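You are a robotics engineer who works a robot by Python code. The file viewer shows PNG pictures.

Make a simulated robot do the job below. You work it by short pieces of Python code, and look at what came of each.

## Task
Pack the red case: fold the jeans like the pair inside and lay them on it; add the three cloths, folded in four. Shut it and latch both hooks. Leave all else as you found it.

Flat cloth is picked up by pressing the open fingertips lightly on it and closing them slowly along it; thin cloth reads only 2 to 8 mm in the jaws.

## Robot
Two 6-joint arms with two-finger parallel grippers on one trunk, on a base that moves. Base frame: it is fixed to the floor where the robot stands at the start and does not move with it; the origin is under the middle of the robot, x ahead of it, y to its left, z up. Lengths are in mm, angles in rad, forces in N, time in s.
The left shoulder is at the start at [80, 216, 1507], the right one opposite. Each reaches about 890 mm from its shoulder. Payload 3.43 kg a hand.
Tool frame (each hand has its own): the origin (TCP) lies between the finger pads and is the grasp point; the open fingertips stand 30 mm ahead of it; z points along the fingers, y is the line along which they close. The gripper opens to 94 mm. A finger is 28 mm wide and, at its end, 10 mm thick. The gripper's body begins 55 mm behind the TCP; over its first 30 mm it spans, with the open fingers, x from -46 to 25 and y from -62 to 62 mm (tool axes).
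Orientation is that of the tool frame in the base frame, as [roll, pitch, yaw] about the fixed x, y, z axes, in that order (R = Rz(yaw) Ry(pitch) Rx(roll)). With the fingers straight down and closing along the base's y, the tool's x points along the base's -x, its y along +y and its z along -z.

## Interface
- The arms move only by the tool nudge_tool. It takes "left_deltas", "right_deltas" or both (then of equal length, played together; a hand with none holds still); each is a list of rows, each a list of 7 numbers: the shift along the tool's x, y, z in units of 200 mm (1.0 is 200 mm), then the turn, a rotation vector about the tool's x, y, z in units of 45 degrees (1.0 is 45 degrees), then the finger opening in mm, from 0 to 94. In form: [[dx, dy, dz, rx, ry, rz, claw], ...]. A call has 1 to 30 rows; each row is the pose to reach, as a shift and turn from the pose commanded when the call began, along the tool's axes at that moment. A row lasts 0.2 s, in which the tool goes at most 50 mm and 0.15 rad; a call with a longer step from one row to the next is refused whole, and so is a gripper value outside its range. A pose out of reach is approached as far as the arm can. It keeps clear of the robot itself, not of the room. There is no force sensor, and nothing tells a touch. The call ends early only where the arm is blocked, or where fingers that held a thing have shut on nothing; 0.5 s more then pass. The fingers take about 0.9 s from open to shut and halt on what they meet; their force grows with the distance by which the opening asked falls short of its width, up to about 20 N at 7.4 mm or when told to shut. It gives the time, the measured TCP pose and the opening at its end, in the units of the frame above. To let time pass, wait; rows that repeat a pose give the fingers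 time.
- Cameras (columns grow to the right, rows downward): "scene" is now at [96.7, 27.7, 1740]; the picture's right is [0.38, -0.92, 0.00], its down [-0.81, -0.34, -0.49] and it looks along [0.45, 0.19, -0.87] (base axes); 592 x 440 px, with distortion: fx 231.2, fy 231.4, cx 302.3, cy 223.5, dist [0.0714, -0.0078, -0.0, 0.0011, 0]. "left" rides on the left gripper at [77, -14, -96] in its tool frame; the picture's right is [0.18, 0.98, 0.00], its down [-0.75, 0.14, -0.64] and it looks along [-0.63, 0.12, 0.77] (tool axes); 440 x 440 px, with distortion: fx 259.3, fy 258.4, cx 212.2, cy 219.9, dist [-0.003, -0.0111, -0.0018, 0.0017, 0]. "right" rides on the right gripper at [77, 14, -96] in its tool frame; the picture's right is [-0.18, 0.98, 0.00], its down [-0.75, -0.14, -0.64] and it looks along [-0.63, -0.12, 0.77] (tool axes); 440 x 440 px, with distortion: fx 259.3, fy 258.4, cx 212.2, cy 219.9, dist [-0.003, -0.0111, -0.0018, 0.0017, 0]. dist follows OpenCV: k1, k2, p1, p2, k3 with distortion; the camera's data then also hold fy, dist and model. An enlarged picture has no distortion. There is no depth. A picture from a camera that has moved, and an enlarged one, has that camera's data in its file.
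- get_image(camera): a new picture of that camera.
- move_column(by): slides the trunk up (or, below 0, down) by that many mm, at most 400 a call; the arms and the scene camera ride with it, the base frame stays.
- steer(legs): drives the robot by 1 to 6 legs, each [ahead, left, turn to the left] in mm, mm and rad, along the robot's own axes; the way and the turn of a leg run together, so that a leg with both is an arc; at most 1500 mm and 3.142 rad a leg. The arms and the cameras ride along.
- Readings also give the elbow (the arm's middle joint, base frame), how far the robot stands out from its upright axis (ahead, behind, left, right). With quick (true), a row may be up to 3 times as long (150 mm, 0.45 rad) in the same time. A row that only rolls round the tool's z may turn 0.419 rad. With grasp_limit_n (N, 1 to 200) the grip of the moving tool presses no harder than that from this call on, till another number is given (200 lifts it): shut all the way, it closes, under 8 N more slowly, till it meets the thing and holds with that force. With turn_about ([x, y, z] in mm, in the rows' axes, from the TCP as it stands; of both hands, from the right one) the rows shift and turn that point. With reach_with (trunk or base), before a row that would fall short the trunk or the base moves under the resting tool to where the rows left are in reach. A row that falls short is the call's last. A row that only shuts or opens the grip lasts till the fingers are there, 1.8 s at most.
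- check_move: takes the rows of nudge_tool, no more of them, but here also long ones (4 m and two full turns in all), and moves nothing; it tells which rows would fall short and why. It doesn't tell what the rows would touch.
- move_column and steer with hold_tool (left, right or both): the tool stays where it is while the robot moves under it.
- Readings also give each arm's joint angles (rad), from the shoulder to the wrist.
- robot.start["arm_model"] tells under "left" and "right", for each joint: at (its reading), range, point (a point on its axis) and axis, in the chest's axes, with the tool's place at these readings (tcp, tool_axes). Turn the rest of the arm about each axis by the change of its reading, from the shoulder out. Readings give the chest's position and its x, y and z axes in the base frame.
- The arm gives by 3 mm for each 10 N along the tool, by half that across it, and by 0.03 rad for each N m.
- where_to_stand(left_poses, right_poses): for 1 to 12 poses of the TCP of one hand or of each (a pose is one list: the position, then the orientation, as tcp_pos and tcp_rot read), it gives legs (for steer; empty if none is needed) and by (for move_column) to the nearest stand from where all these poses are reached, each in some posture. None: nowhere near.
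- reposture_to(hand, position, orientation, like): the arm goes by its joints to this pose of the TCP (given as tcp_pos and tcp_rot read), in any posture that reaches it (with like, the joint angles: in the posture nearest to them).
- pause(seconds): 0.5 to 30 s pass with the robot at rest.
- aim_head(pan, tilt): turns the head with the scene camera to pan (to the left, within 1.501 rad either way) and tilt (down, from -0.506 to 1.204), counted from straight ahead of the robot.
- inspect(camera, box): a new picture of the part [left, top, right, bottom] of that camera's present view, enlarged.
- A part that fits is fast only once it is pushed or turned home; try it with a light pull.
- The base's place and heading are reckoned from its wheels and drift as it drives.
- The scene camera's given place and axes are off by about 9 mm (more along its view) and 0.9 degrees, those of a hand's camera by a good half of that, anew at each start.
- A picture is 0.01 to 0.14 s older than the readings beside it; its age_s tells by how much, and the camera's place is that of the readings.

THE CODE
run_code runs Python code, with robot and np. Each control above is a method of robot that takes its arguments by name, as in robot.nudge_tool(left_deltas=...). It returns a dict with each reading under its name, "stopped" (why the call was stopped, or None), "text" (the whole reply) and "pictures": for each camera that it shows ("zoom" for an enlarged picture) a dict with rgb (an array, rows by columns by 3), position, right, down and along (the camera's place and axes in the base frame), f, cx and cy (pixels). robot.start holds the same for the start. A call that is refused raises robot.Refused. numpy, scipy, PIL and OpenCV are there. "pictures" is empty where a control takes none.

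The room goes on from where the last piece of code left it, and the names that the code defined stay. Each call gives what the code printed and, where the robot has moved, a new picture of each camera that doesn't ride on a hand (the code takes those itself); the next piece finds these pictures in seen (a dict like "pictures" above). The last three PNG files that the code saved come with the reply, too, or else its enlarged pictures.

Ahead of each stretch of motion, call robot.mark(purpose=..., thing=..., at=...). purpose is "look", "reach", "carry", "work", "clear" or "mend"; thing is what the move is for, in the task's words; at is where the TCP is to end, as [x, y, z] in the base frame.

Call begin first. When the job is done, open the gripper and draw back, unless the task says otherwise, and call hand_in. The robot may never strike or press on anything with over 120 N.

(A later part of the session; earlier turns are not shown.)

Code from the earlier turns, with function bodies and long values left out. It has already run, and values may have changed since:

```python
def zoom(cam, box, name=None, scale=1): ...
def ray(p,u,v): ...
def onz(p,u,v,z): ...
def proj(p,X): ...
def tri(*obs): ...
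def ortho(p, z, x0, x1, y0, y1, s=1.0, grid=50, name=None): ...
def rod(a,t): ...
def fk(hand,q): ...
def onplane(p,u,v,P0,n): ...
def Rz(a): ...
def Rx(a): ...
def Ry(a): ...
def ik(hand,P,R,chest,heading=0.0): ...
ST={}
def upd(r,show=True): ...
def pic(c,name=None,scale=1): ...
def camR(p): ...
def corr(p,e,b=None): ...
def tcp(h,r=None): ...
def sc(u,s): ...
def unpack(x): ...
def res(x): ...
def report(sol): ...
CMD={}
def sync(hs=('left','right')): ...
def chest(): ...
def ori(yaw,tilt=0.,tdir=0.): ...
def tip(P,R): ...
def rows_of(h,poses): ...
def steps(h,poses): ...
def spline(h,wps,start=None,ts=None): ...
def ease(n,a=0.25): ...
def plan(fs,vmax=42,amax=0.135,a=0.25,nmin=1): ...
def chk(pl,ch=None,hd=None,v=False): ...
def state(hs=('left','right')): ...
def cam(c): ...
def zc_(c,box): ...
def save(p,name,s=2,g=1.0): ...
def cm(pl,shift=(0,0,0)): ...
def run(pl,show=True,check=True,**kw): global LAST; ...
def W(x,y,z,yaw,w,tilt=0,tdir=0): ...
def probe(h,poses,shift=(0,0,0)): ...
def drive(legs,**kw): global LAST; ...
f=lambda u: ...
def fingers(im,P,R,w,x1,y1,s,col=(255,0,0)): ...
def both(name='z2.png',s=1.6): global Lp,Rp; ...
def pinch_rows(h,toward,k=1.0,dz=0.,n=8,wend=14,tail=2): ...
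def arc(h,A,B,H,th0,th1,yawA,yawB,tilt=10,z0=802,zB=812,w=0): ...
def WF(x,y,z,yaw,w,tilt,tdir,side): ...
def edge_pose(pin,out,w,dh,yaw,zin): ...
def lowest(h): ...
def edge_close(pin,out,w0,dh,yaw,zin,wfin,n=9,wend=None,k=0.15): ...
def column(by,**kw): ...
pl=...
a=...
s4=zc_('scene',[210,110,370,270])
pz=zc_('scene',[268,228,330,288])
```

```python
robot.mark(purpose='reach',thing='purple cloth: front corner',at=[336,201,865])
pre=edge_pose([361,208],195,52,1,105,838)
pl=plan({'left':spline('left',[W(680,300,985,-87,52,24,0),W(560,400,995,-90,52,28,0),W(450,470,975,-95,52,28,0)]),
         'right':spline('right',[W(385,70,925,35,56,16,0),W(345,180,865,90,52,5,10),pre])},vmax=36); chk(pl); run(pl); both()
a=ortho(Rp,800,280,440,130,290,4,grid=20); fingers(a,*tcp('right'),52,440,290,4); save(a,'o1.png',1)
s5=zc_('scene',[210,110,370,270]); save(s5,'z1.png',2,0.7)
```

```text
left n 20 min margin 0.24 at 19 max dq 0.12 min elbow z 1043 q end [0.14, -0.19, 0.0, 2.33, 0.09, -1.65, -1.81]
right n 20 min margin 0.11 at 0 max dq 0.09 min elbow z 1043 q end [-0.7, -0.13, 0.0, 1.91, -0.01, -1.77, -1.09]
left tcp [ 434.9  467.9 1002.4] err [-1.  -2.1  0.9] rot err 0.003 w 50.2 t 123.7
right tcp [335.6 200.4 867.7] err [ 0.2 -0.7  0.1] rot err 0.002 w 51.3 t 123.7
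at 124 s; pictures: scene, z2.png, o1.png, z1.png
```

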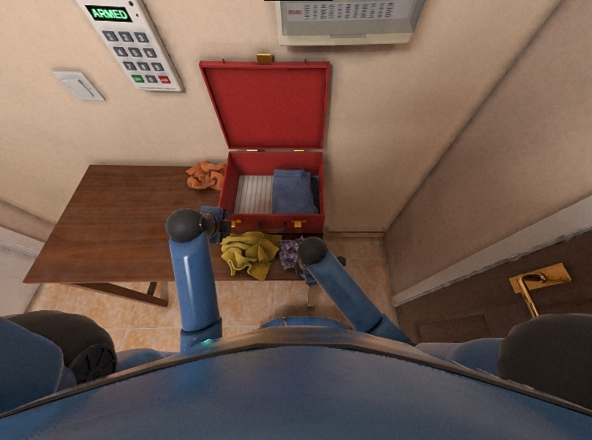

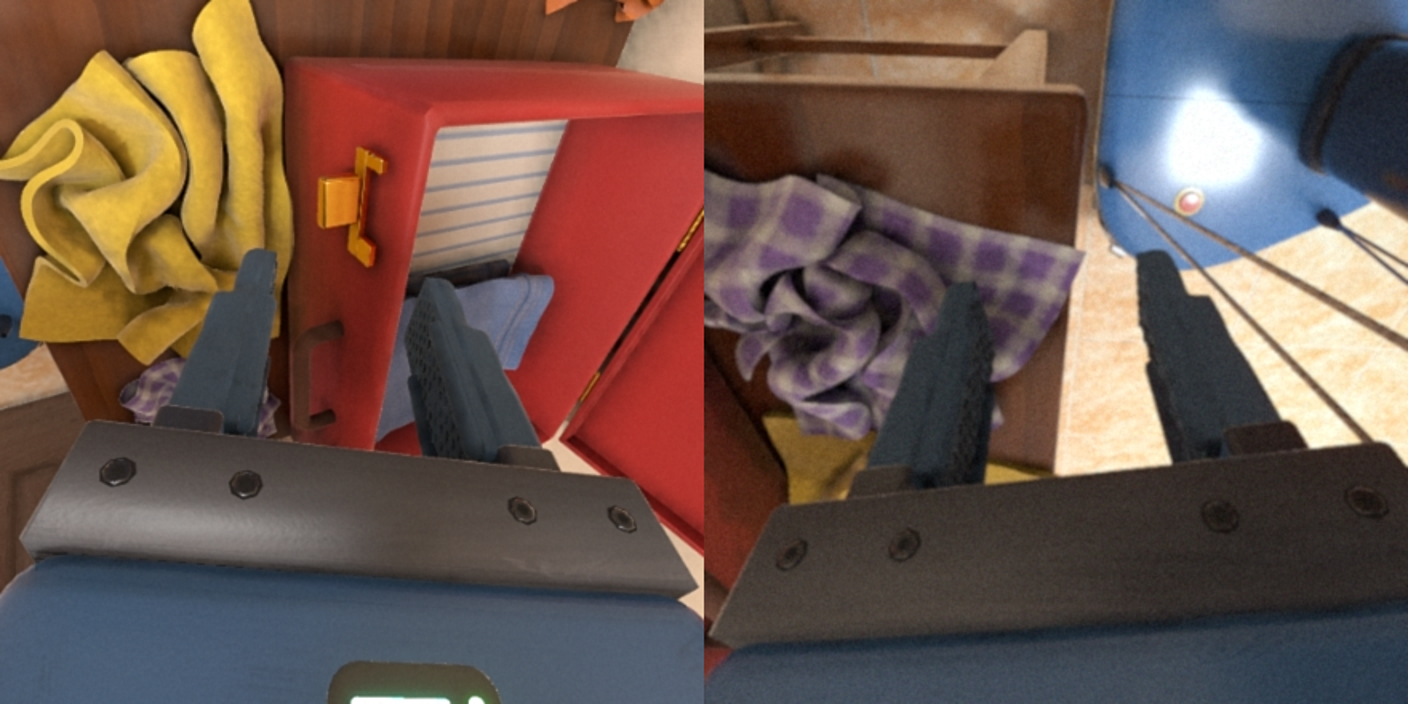

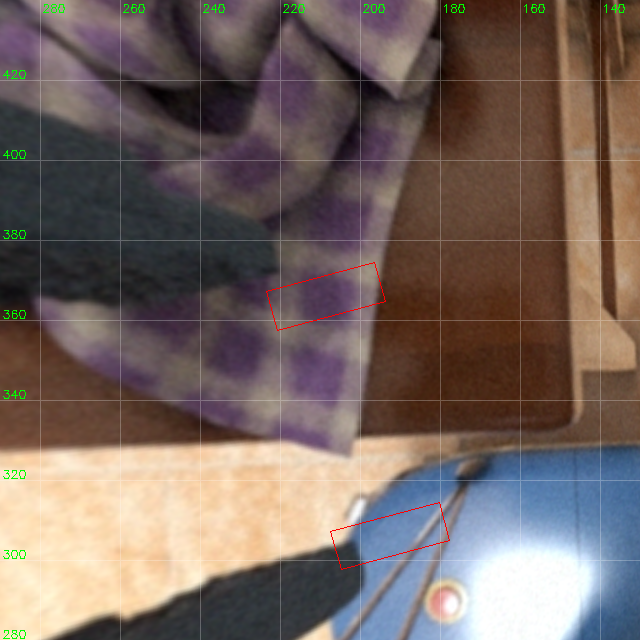

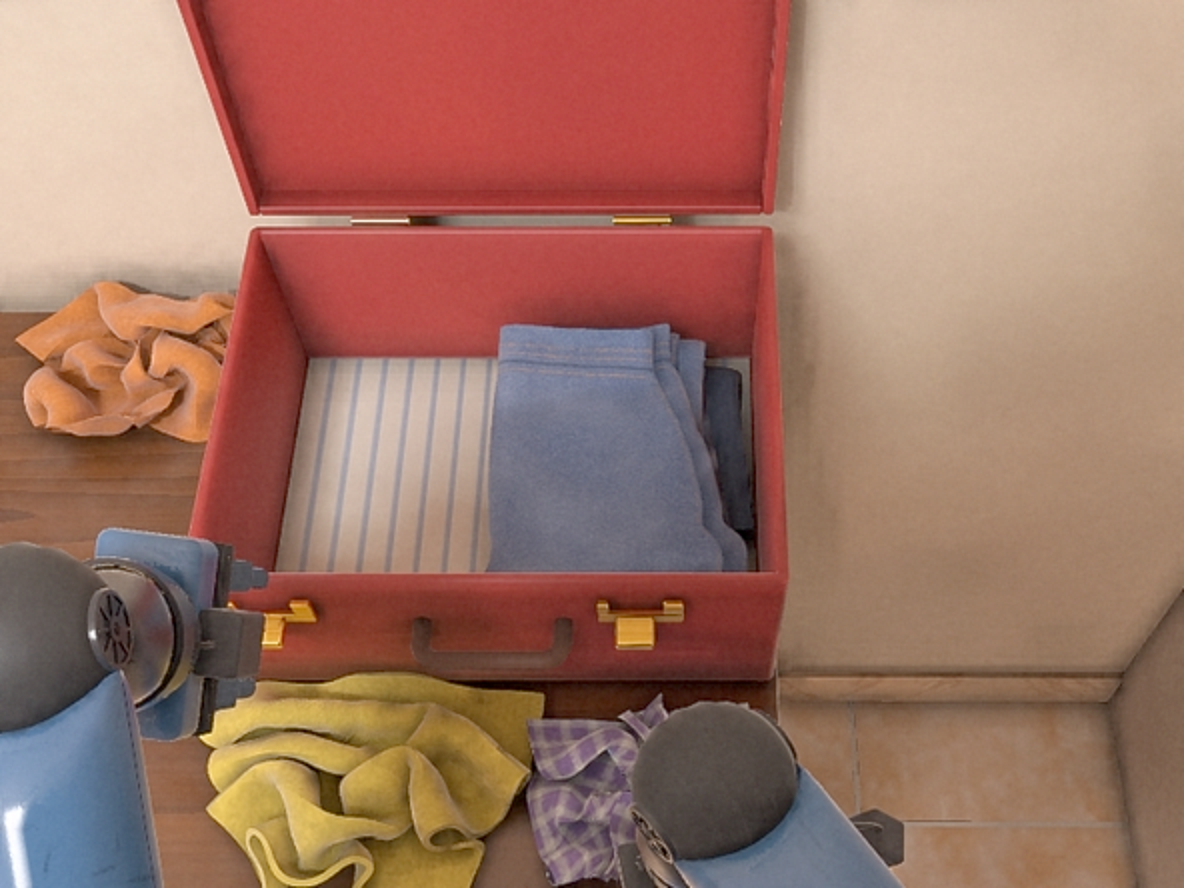

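```python
robot.mark(purpose='reach',thing='purple cloth: front corner',at=[340,206,827])
pl=plan({'right':spline('right',[edge_pose([364,215],200,52,0.5,110,815),edge_pose([364,215],200,52,0.5,110,797)])},vmax=14); run(pl); print(lowest('right'))
robot.mark(purpose='work',thing='purple cloth: pinch the corner',at=[342,207,827])
pl={'right':edge_close([364,215],200,52,0.8,110,797,3,n=8,wend=14,k=0.7)}; run(pl); print(lowest('right')); both()
```

```text
right tcp [339.8 205.1 830.7] err [ 0.5 -0.9  3.9] rot err 0.012 w 51.3 t 124.8
[800.0, 801.2]
right tcp [345.7 208.3 831. ] err [0.2 0.  4.3] rot err 0.007 w 6.1 t 126.9
[800.5, 801.1]
at 127 s; pictures: scene, z2.png
```

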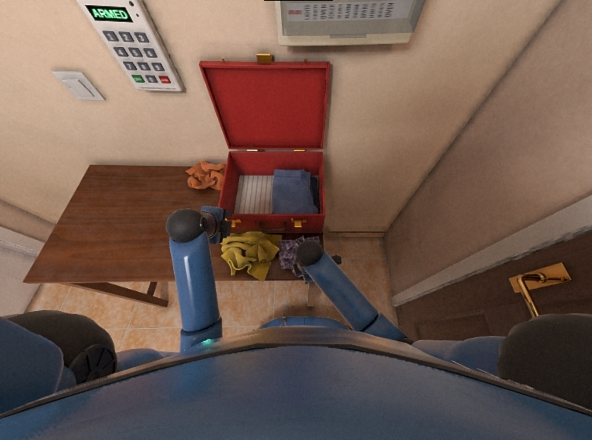

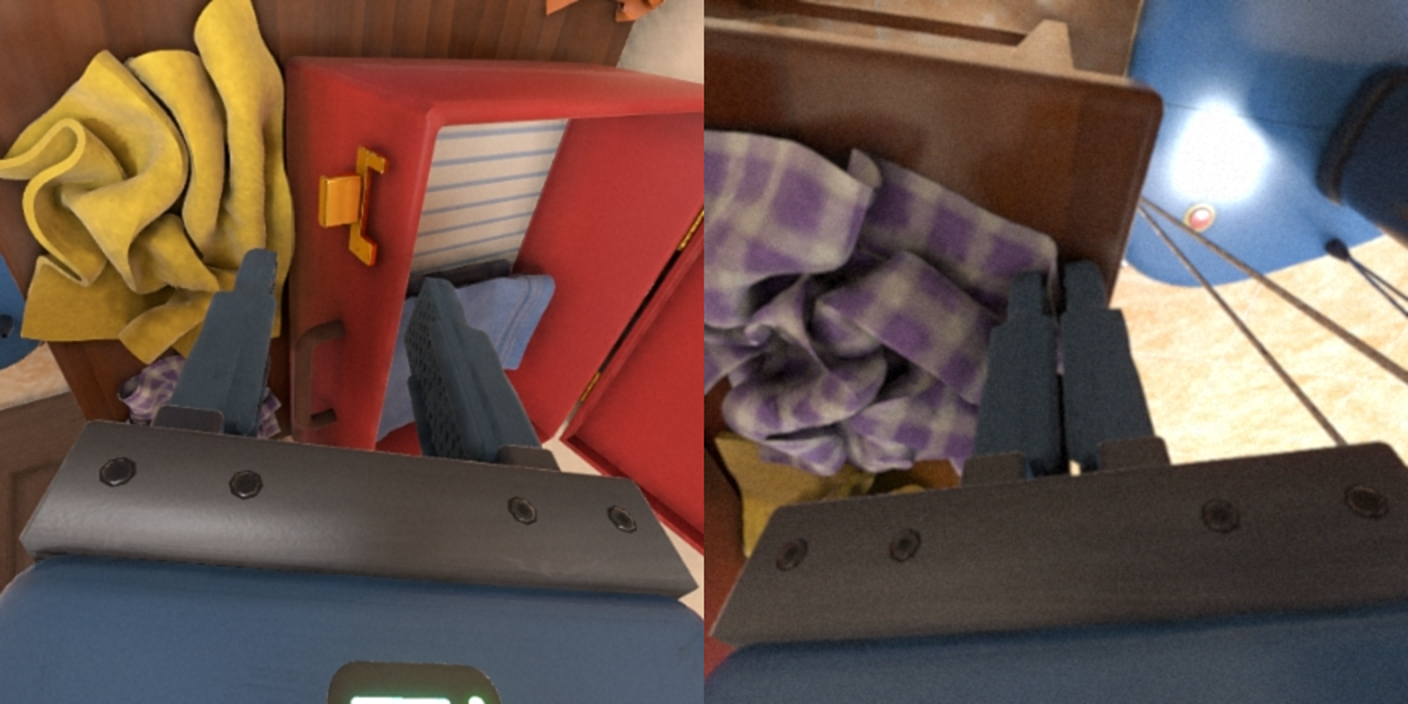

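```python
robot.mark(purpose='carry',thing='purple cloth',at=[420,190,1230])
column(95)
for p in [W(440,190,1215,115,0,45,30),W(440,190,1215,115,0,55,30),W(430,200,1200,115,0,50,35)]: chk({'right':[p]},v=True)
pl=plan({'right':spline('right',[W(390,210,1030,112,0,25,30),W(435,200,1205,118,0,52,32)])},vmax=36); chk(pl); run(pl); both()
a=zc_('scene',[230,150,400,300]); save(a,'z1.png',1.6,0.8)
```

```text
t 128.6 stopped: None
  left [435.3, 468.1, 1096.9] [2.655, -0.038, 1.492] w 50.2 q [0.136, -0.195, 0.0, 2.332, 0.086, -1.655, -1.808]
  right [345.8, 207.0, 921.1] [-3.108, 0.003, -1.22] w 1.9 q [-0.695, -0.117, 0.0, 1.77, -0.009, -1.62, -1.185]
  base [17.0, 205.8, 0.042] chest [18.3, 205.2, 1501.5]
right n 1 min margin -0.05 at 0 max dq None min elbow z 1138 q end [-0.5, -0.06, 0.0, 2.62, -0.01, -1.77, -1.47]
[-0.05]
right n 1 min margin -0.07 at 0 max dq None min elbow z 1140 q end [-0.5, -0.23, 0.0, 2.63, -0.02, -1.44, -1.47]
[-0.07]
right n 1 min margin -0.04 at 0 max dq None min elbow z 1139 q end [-0.49, -0.2, 0.0, 2.61, 0.06, -1.54, -1.45]
[-0.04]
right n 11 min margin -0.05 at 10 max dq 0.12 min elbow z 1138 q end [-0.52, -0.21, 0.0, 2.61, -0.01, -1.5, -1.5]
Traceback (most recent call last):
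  File "code62", line 5, in <module>
    pl=plan({'right':spline('right',[W(390,210,1030,112,0,25,30),W(435,200,1205,118,0,52,32)])},vmax=36); chk(pl); run(pl); both()
                                                                                                                   ~~~^^^^
  File "code20", line 12, in run
    if 'would fall short' in t: raise RuntimeError(t)
                                ^^^^^^^^^^^^^^^^^^^^^
RuntimeError: right hand would fall short: row 10, 11 (row 10: joint 3 at its end (1 is at the shoulder); short by 17.0 mm and 0.052 rad; no clear posture reaches the last pose from here; it does with the base -71.0 mm ahead and 71.0 to the left; it does with the tool turned by [0.262, -0.454, -0.035] rad about the base axes; with reach_with the robot looks for a place from which the rows are in reach)
at 129 s; pictures: scene
```

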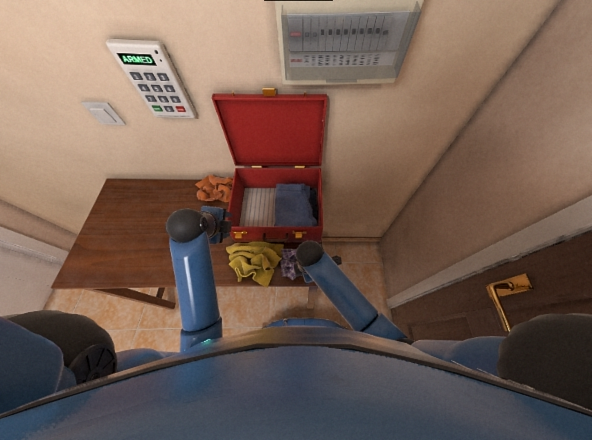

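```python
both()
for p in [W(440,260,1200,120,0,48,38),W(445,280,1200,120,0,48,40),W(440,260,1180,120,0,42,38)]: chk({'right':[p]},v=True)
```

```text
right n 1 min margin 0.08 at 0 max dq None min elbow z 1138 q end [-0.64, -0.05, 0.0, 2.49, -0.02, -1.6, -1.42]
[0.08]
right n 1 min margin 0.12 at 0 max dq None min elbow z 1139 q end [-0.67, -0.01, 0.0, 2.44, -0.01, -1.6, -1.39]
[0.12]
right n 1 min margin 0.13 at 0 max dq None min elbow z 1139 q end [-0.64, -0.01, 0.0, 2.44, -0.01, -1.69, -1.42]
[0.13]
at 129 s; pictures: z2.png
```

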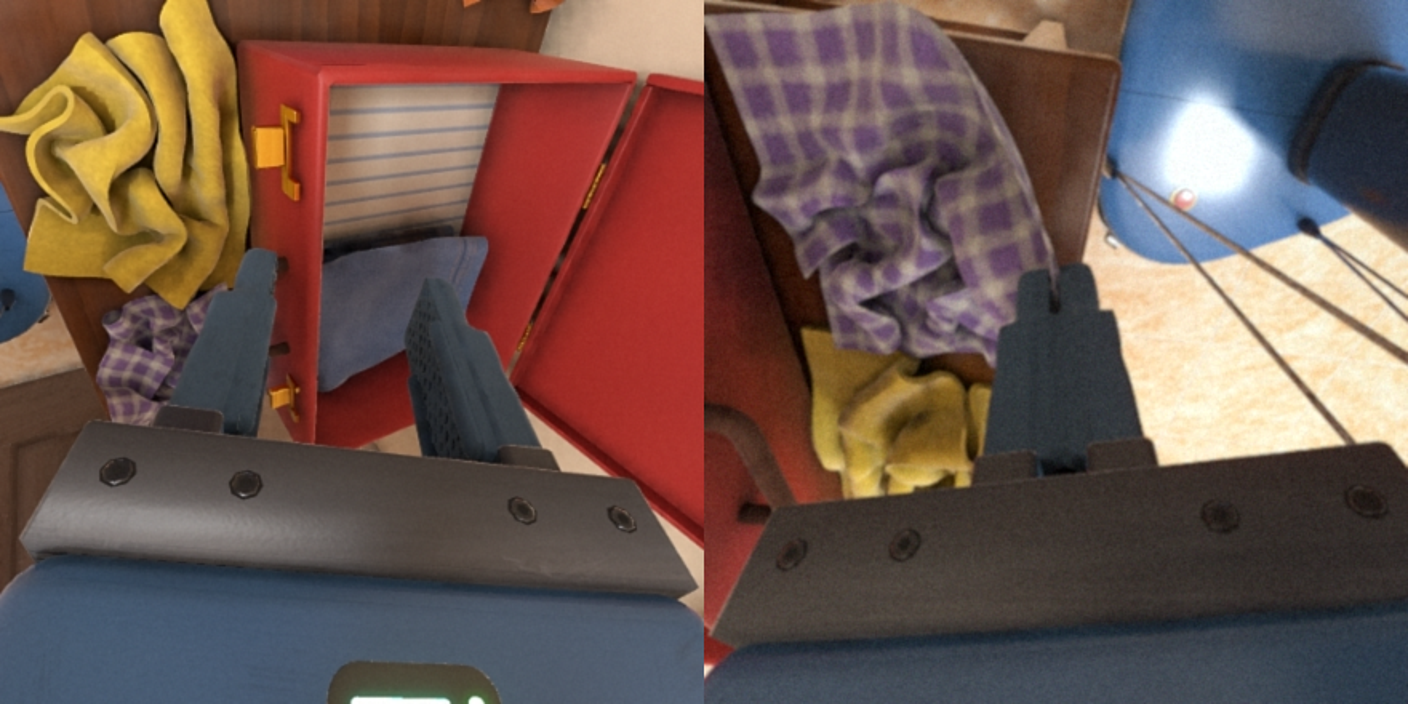

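```python
pl=plan({'right':spline('right',[W(385,225,1030,114,0,24,35),W(425,280,1205,122,0,47,42)])},vmax=36); chk(pl); run(pl); both()
a=zc_('scene',[200,150,370,300]); save(a,'z1.png',1.6,0.8)
```

```text
right n 11 min margin 0.07 at 10 max dq 0.12 min elbow z 1137 q end [-0.69, -0.02, 0.0, 2.49, -0.0, -1.65, -1.4]
right tcp [ 409.   265.5 1225.5] err [0.3 0.2 0. ] rot err 0.004 w 1.9 t 132.0
at 133 s; pictures: scene, z2.png, z1.png
```

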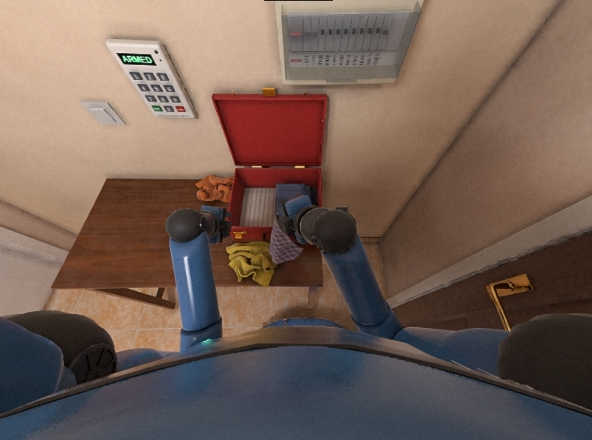

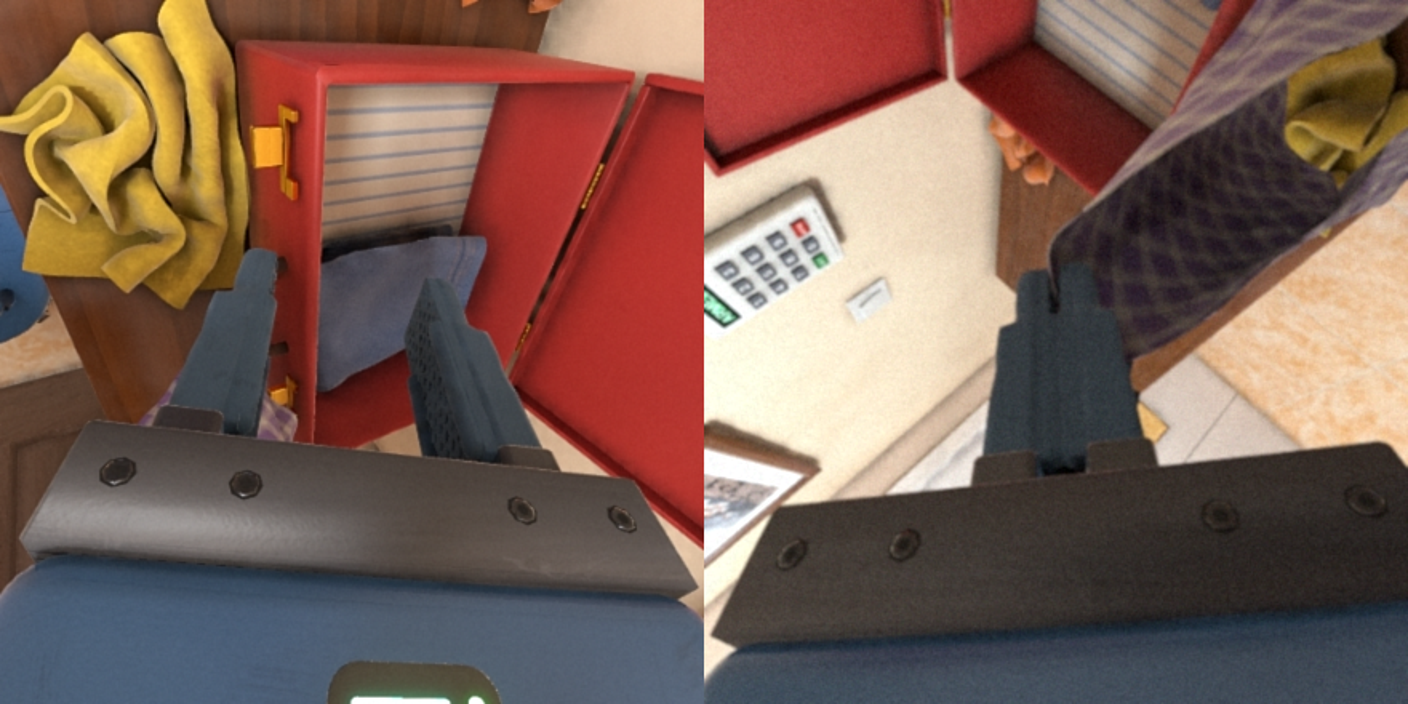

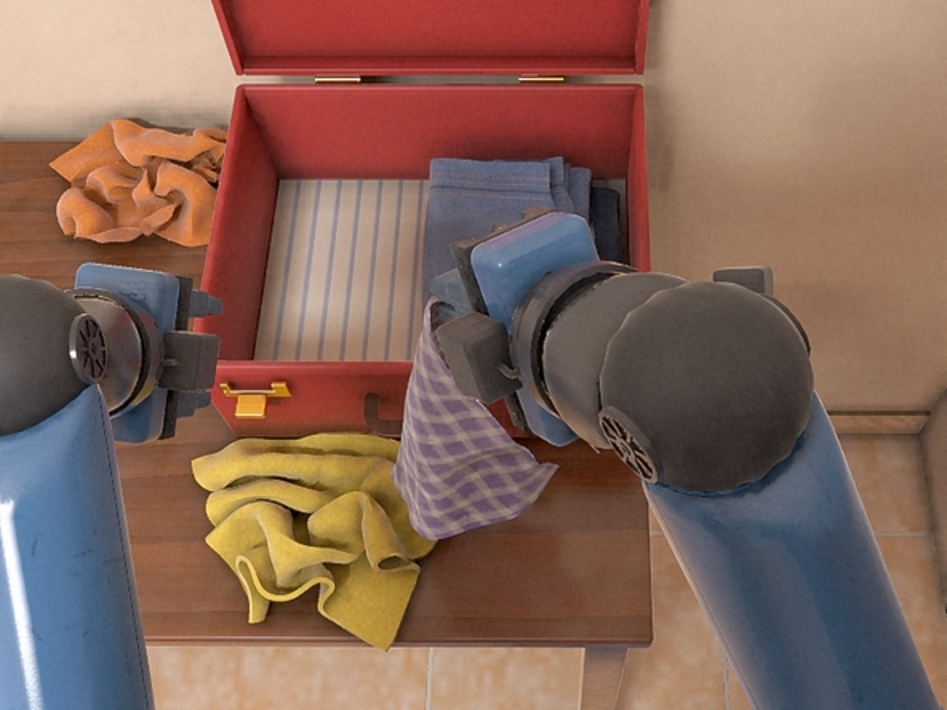

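```python
robot.mark(purpose='carry',thing='purple cloth',at=[445,850,1225])
drive([[57,578,0.0]])
both()
a=zc_('scene',[230,160,400,310]); save(a,'z1.png',2,0.8)
```

```text
t 136.9 stopped: None
  left [471.5, 1034.5, 1097.7] [2.655, -0.04, 1.487] w 50.2 q [0.134, -0.195, 0.0, 2.334, 0.086, -1.656, -1.808]
  right [444.0, 832.2, 1225.5] [-2.327, 0.126, -0.965] w 1.9 q [-0.696, -0.017, 0.0, 2.491, -0.009, -1.653, -1.393]
  base [55.7, 780.8, 0.037] chest [53.1, 773.6, 1501.5]
at 138 s; pictures: scene, z2.png, z1.png
```

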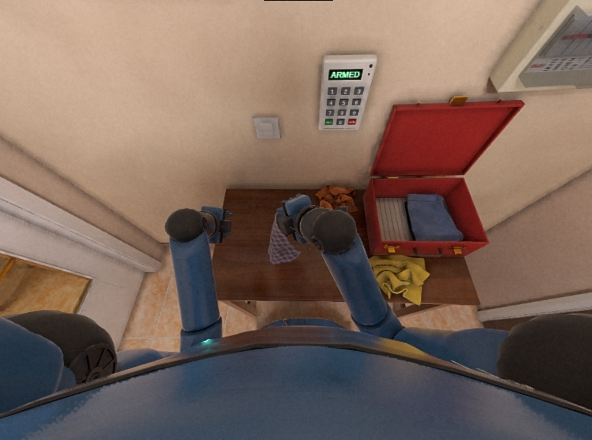

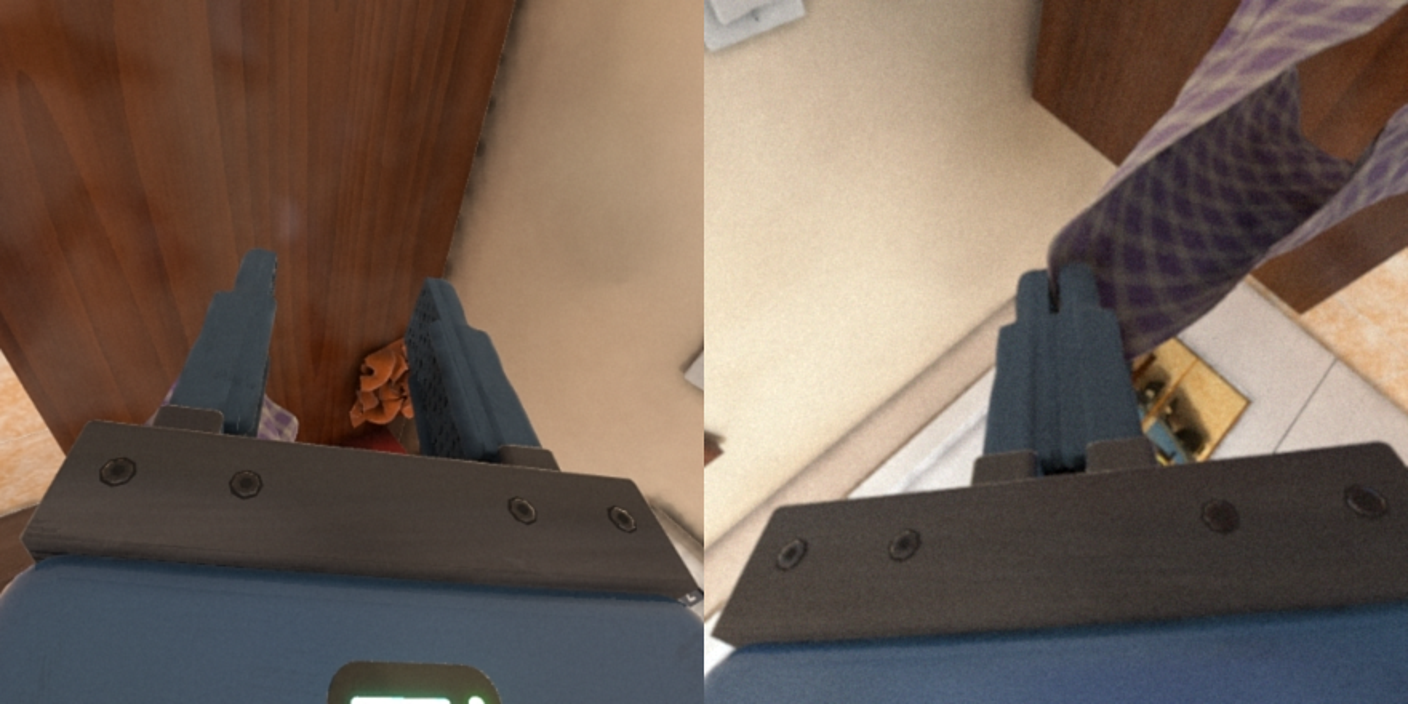

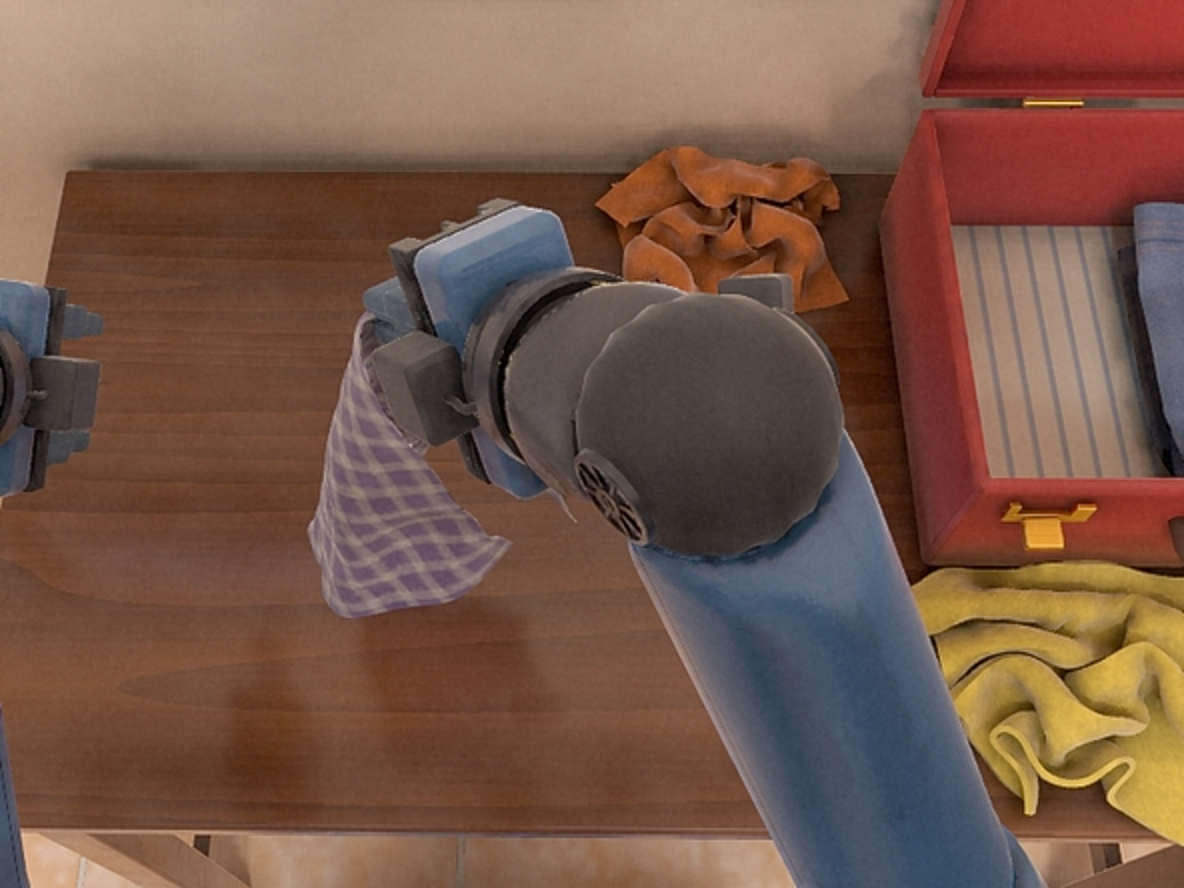

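```python
robot.mark(purpose='work',thing='purple cloth: spread it out',at=[600,890,1140])
pl=plan({'right':spline('right',[W(540,870,1160,125,0,24,40),W(600,890,1105,128,0,0,40)]),
         'left':spline('left',[W(440,1090,960,-100,52,14,0)])},vmax=26); chk(pl); run(pl); both()
a=zc_('scene',[200,140,370,290]); save(a,'z1.png',2,0.8)
```

```text
right n 10 min margin 0.01 at 6 max dq 0.18 min elbow z 1140 q end [-0.59, 0.69, 0.0, 1.29, -0.0, -1.98, -1.61]
left n 10 min margin 0.24 at 0 max dq 0.04 min elbow z 1139 q end [0.33, -0.21, 0.0, 2.05, 0.09, -1.61, -2.1]
right tcp [ 599.9  890.6 1135.1] err [-0.1  0.6  0.1] rot err 0.004 w 1.9 t 140.4
left tcp [ 433.  1091.1  988.5] err [ 0.3  1.1 -0.6] rot err 0.005 w 50.2 t 140.4
at 141 s; pictures: scene, z2.png, z1.png
```

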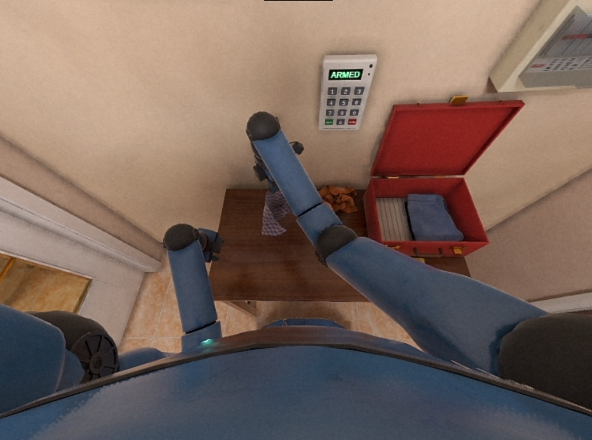

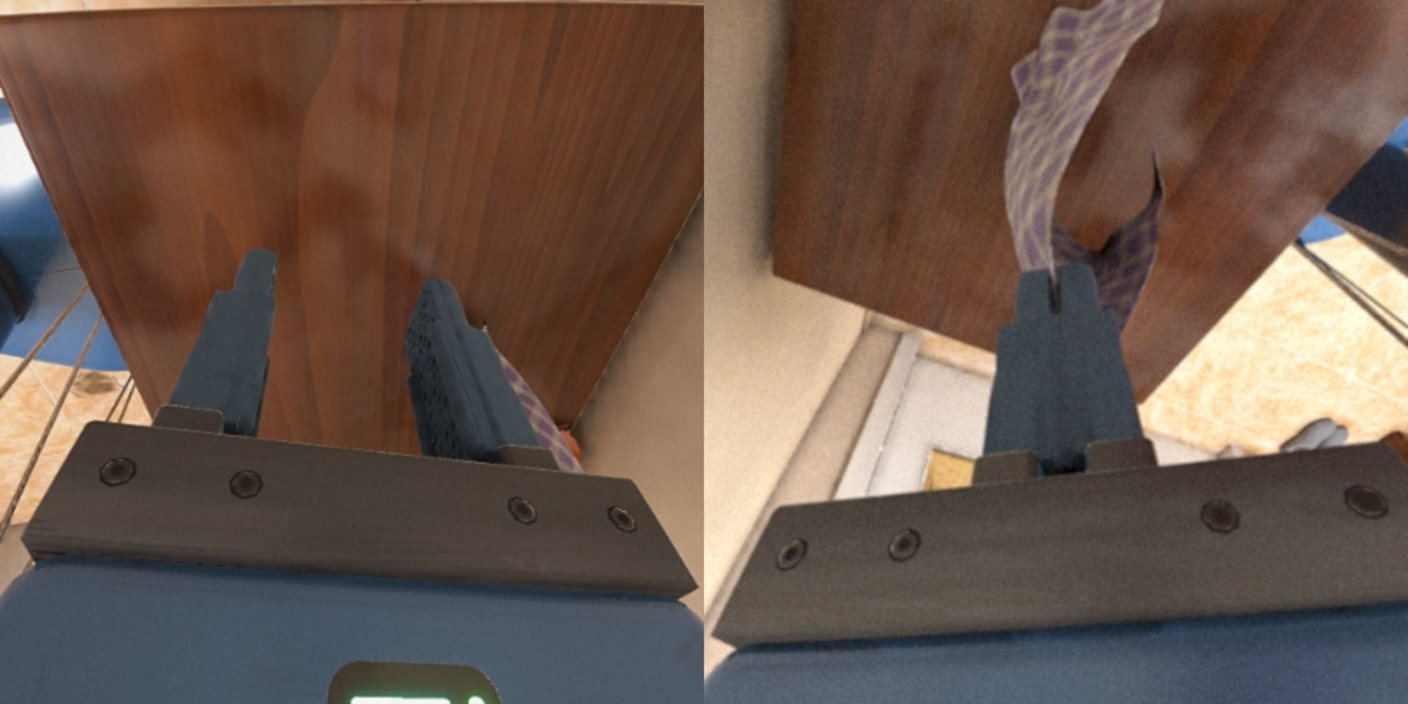

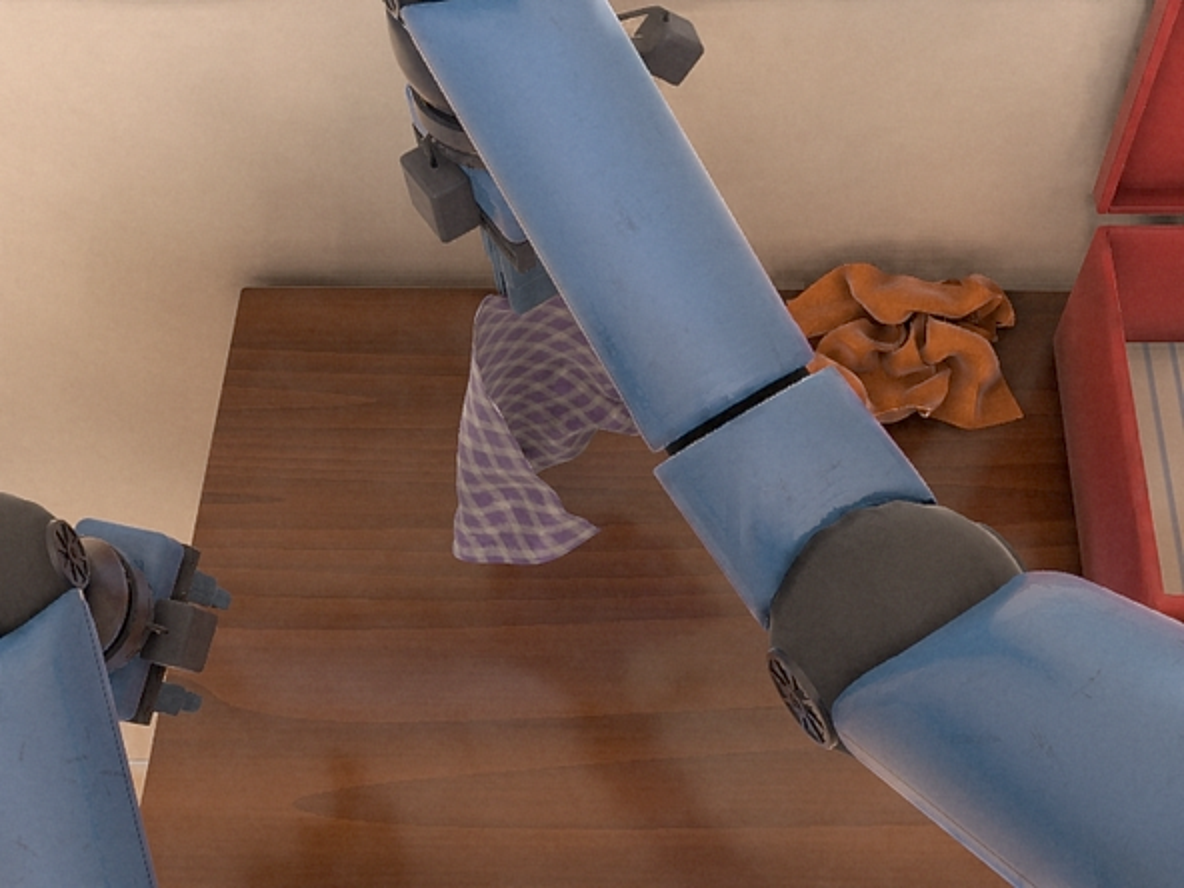

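```python
pl=plan({'right':spline('right',[W(590,985,1090,135,0,18,50),W(565,985,1010,140,0,20,55),W(520,890,915,145,0,12,55),W(465,775,845,148,0,8,55),W(415,660,825,148,0,8,55)]),
         'left':spline('left',[W(410,1190,950,-105,52,10,20),W(412,1150,930,-115,52,8,10),W(412,1060,910,-125,52,5,0)],ts=[0.25,0.65,1])},vmax=30); chk(pl); run(pl); both()
sz=zc_('scene',[190,170,400,320]); ortho(sz,800,280,830,480,1200,1.6,name='o1.png');
```

```text
right n 30 min margin 0.04 at 0 max dq 0.07 min elbow z 1137 q end [-0.23, -0.22, 0.0, 1.65, 0.09, -1.32, -2.33]
left n 30 min margin 0.35 at 6 max dq 0.06 min elbow z 1138 q end [0.21, -0.23, 0.0, 1.92, 0.02, -1.61, -2.42]
right tcp [412.7 657.8 854.7] err [ 0.1  1.2 -0. ] rot err 0.006 w 1.9 t 149.3
left tcp [ 409.4 1061.   939.7] err [ 0.   1.  -0.2] rot err 0.004 w 50.2 t 149.3
at 149 s; pictures: scene, z2.png, o1.png
```

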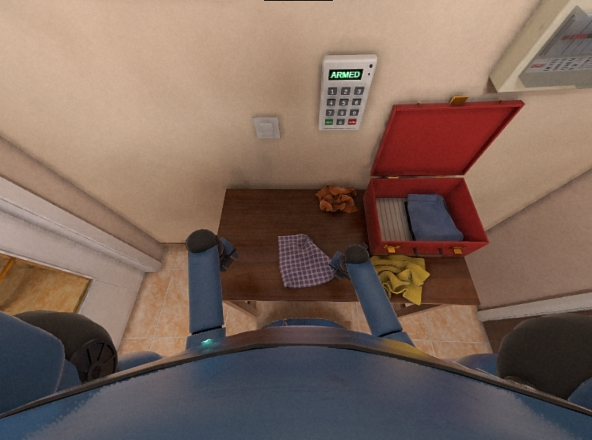

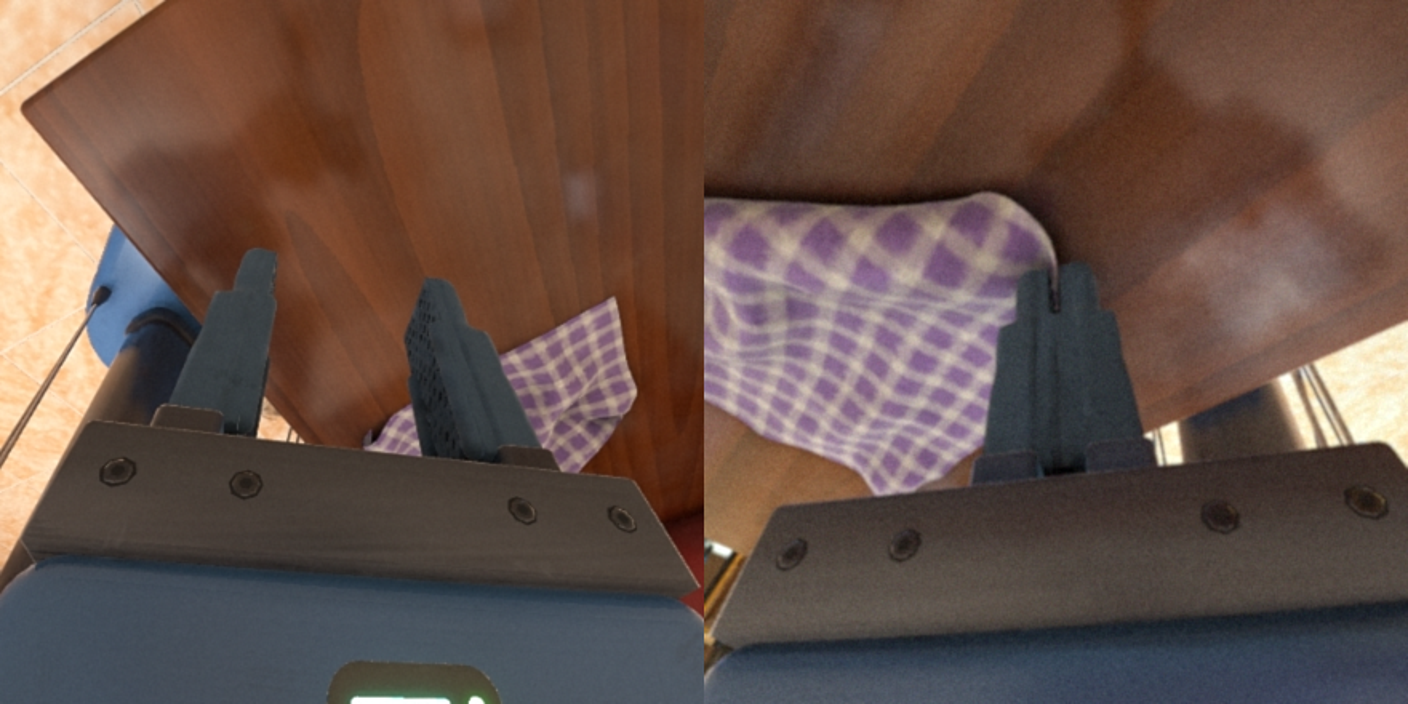

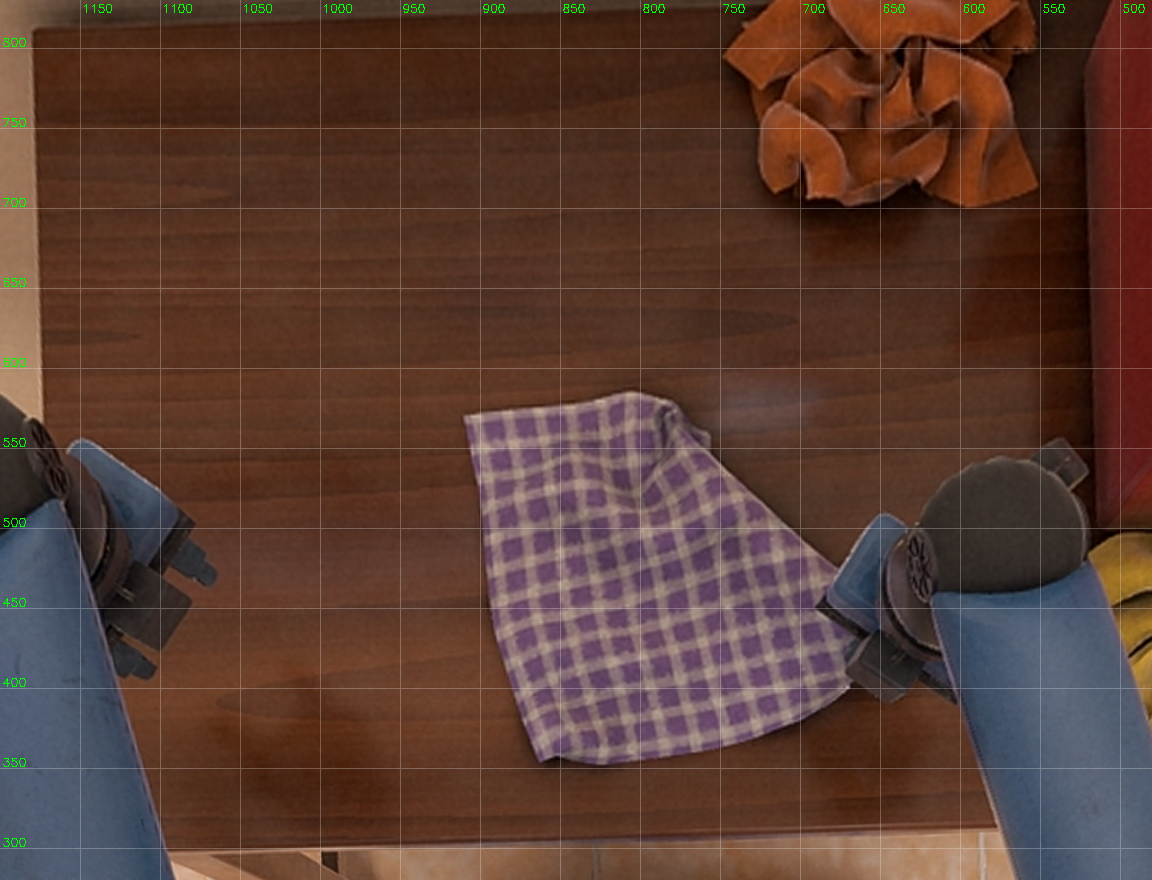

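```python
robot.mark(purpose='reach',thing='purple cloth: second corner',at=[362,858,865])
pre=edge_pose([384,841],145,52,0.5,-125,835)
pl=plan({'left':spline('left',[W(380,920,865,-125,52,2,0),pre])},vmax=36); chk(pl); run(pl); both()
def foot(h,p,z=800,half=80,name='o1.png',pose=None):
    P,R=pose or tcp(h); c=(P+30*R[:,2]); x1=int(c[0]+half); y1=int(c[1]+half)
    a=ortho(p,z,x1-2*half,x1,y1-2*half,y1,320/half,grid=20); fingers(a,P,R,ST[h+'_width'],x1,y1,320/half)
    if name: save(a,name,1)
    return a
foot('left',Lp);
```

```text
left n 8 min margin 0.4 at 0 max dq 0.12 min elbow z 1140 q end [-0.56, -0.21, 0.0, 1.68, 0.0, -1.46, -1.66]
left tcp [362.9 857.  864.6] err [ 0.4  0.9 -0.2] rot err 0.004 w 50.2 t 151.3
at 151 s; pictures: scene, z2.png, o1.png
```

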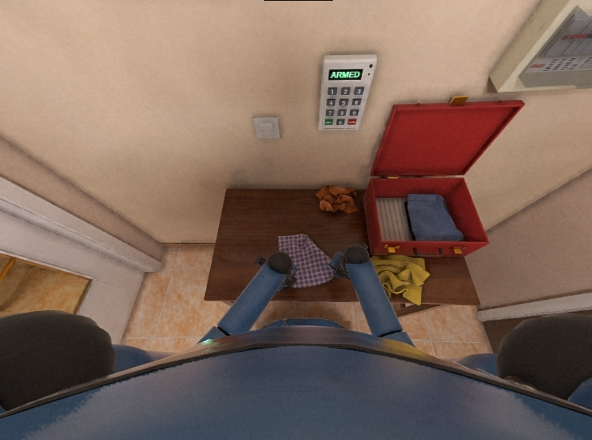

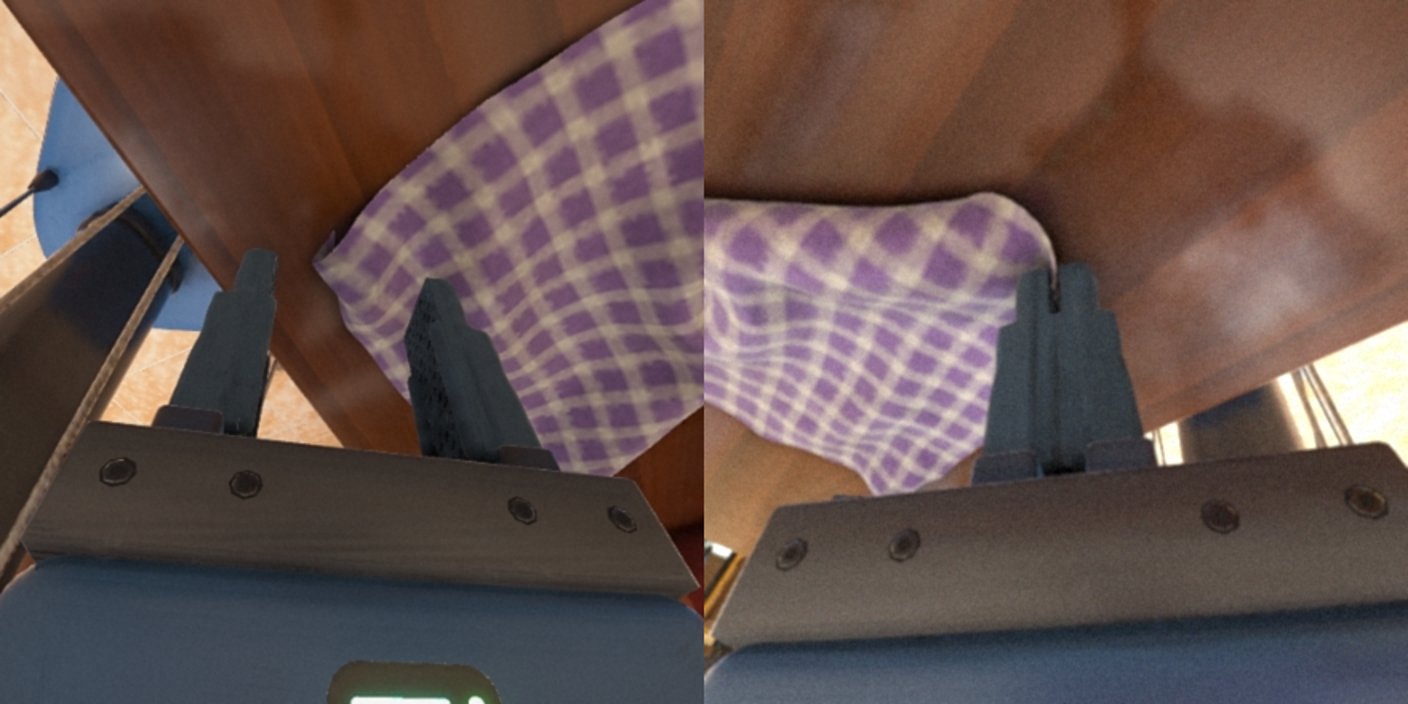

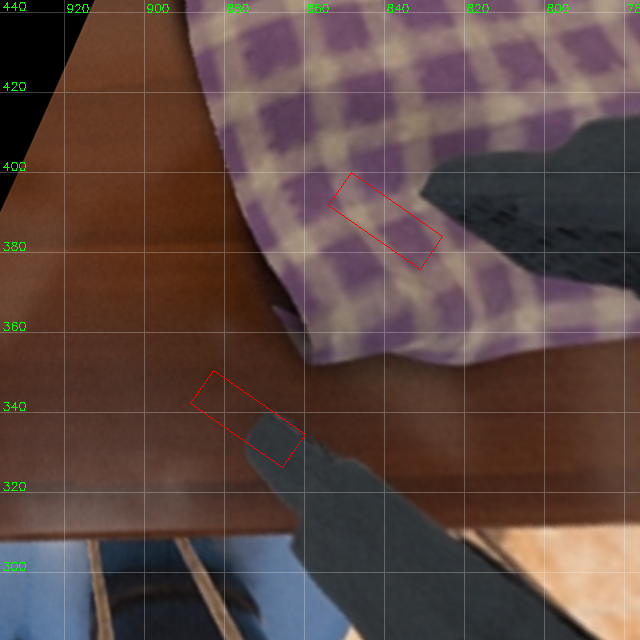

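```python
def corner_pinch(h,pin,out,yaw,w=48,zin=797,wfin=3,dh=0.8,k=0.7,thing='cloth',n=7):
    robot.mark(purpose='reach',thing=thing,at=list(edge_pose(pin,out,w,dh,yaw,zin)[0]))
    a=plan({h:spline(h,[edge_pose(pin,out,w,dh,yaw,zin+16),edge_pose(pin,out,w,dh,yaw,zin)])},vmax=14)
    a[h]+=edge_close(pin,out,w,dh,yaw,zin,wfin,n=n,wend=max(14,wfin+6),k=k)
    run(a); print(lowest(h))
corner_pinch('left',[380,842],146,-124,w=46,thing='purple cloth: second corner')
both()
```

```text
left tcp [366.4 851.8 831. ] err [ 0.9 -0.   4.3] rot err 0.009 w 4.9 t 154.5
[801.1, 800.5]
at 155 s; pictures: scene, z2.png
```

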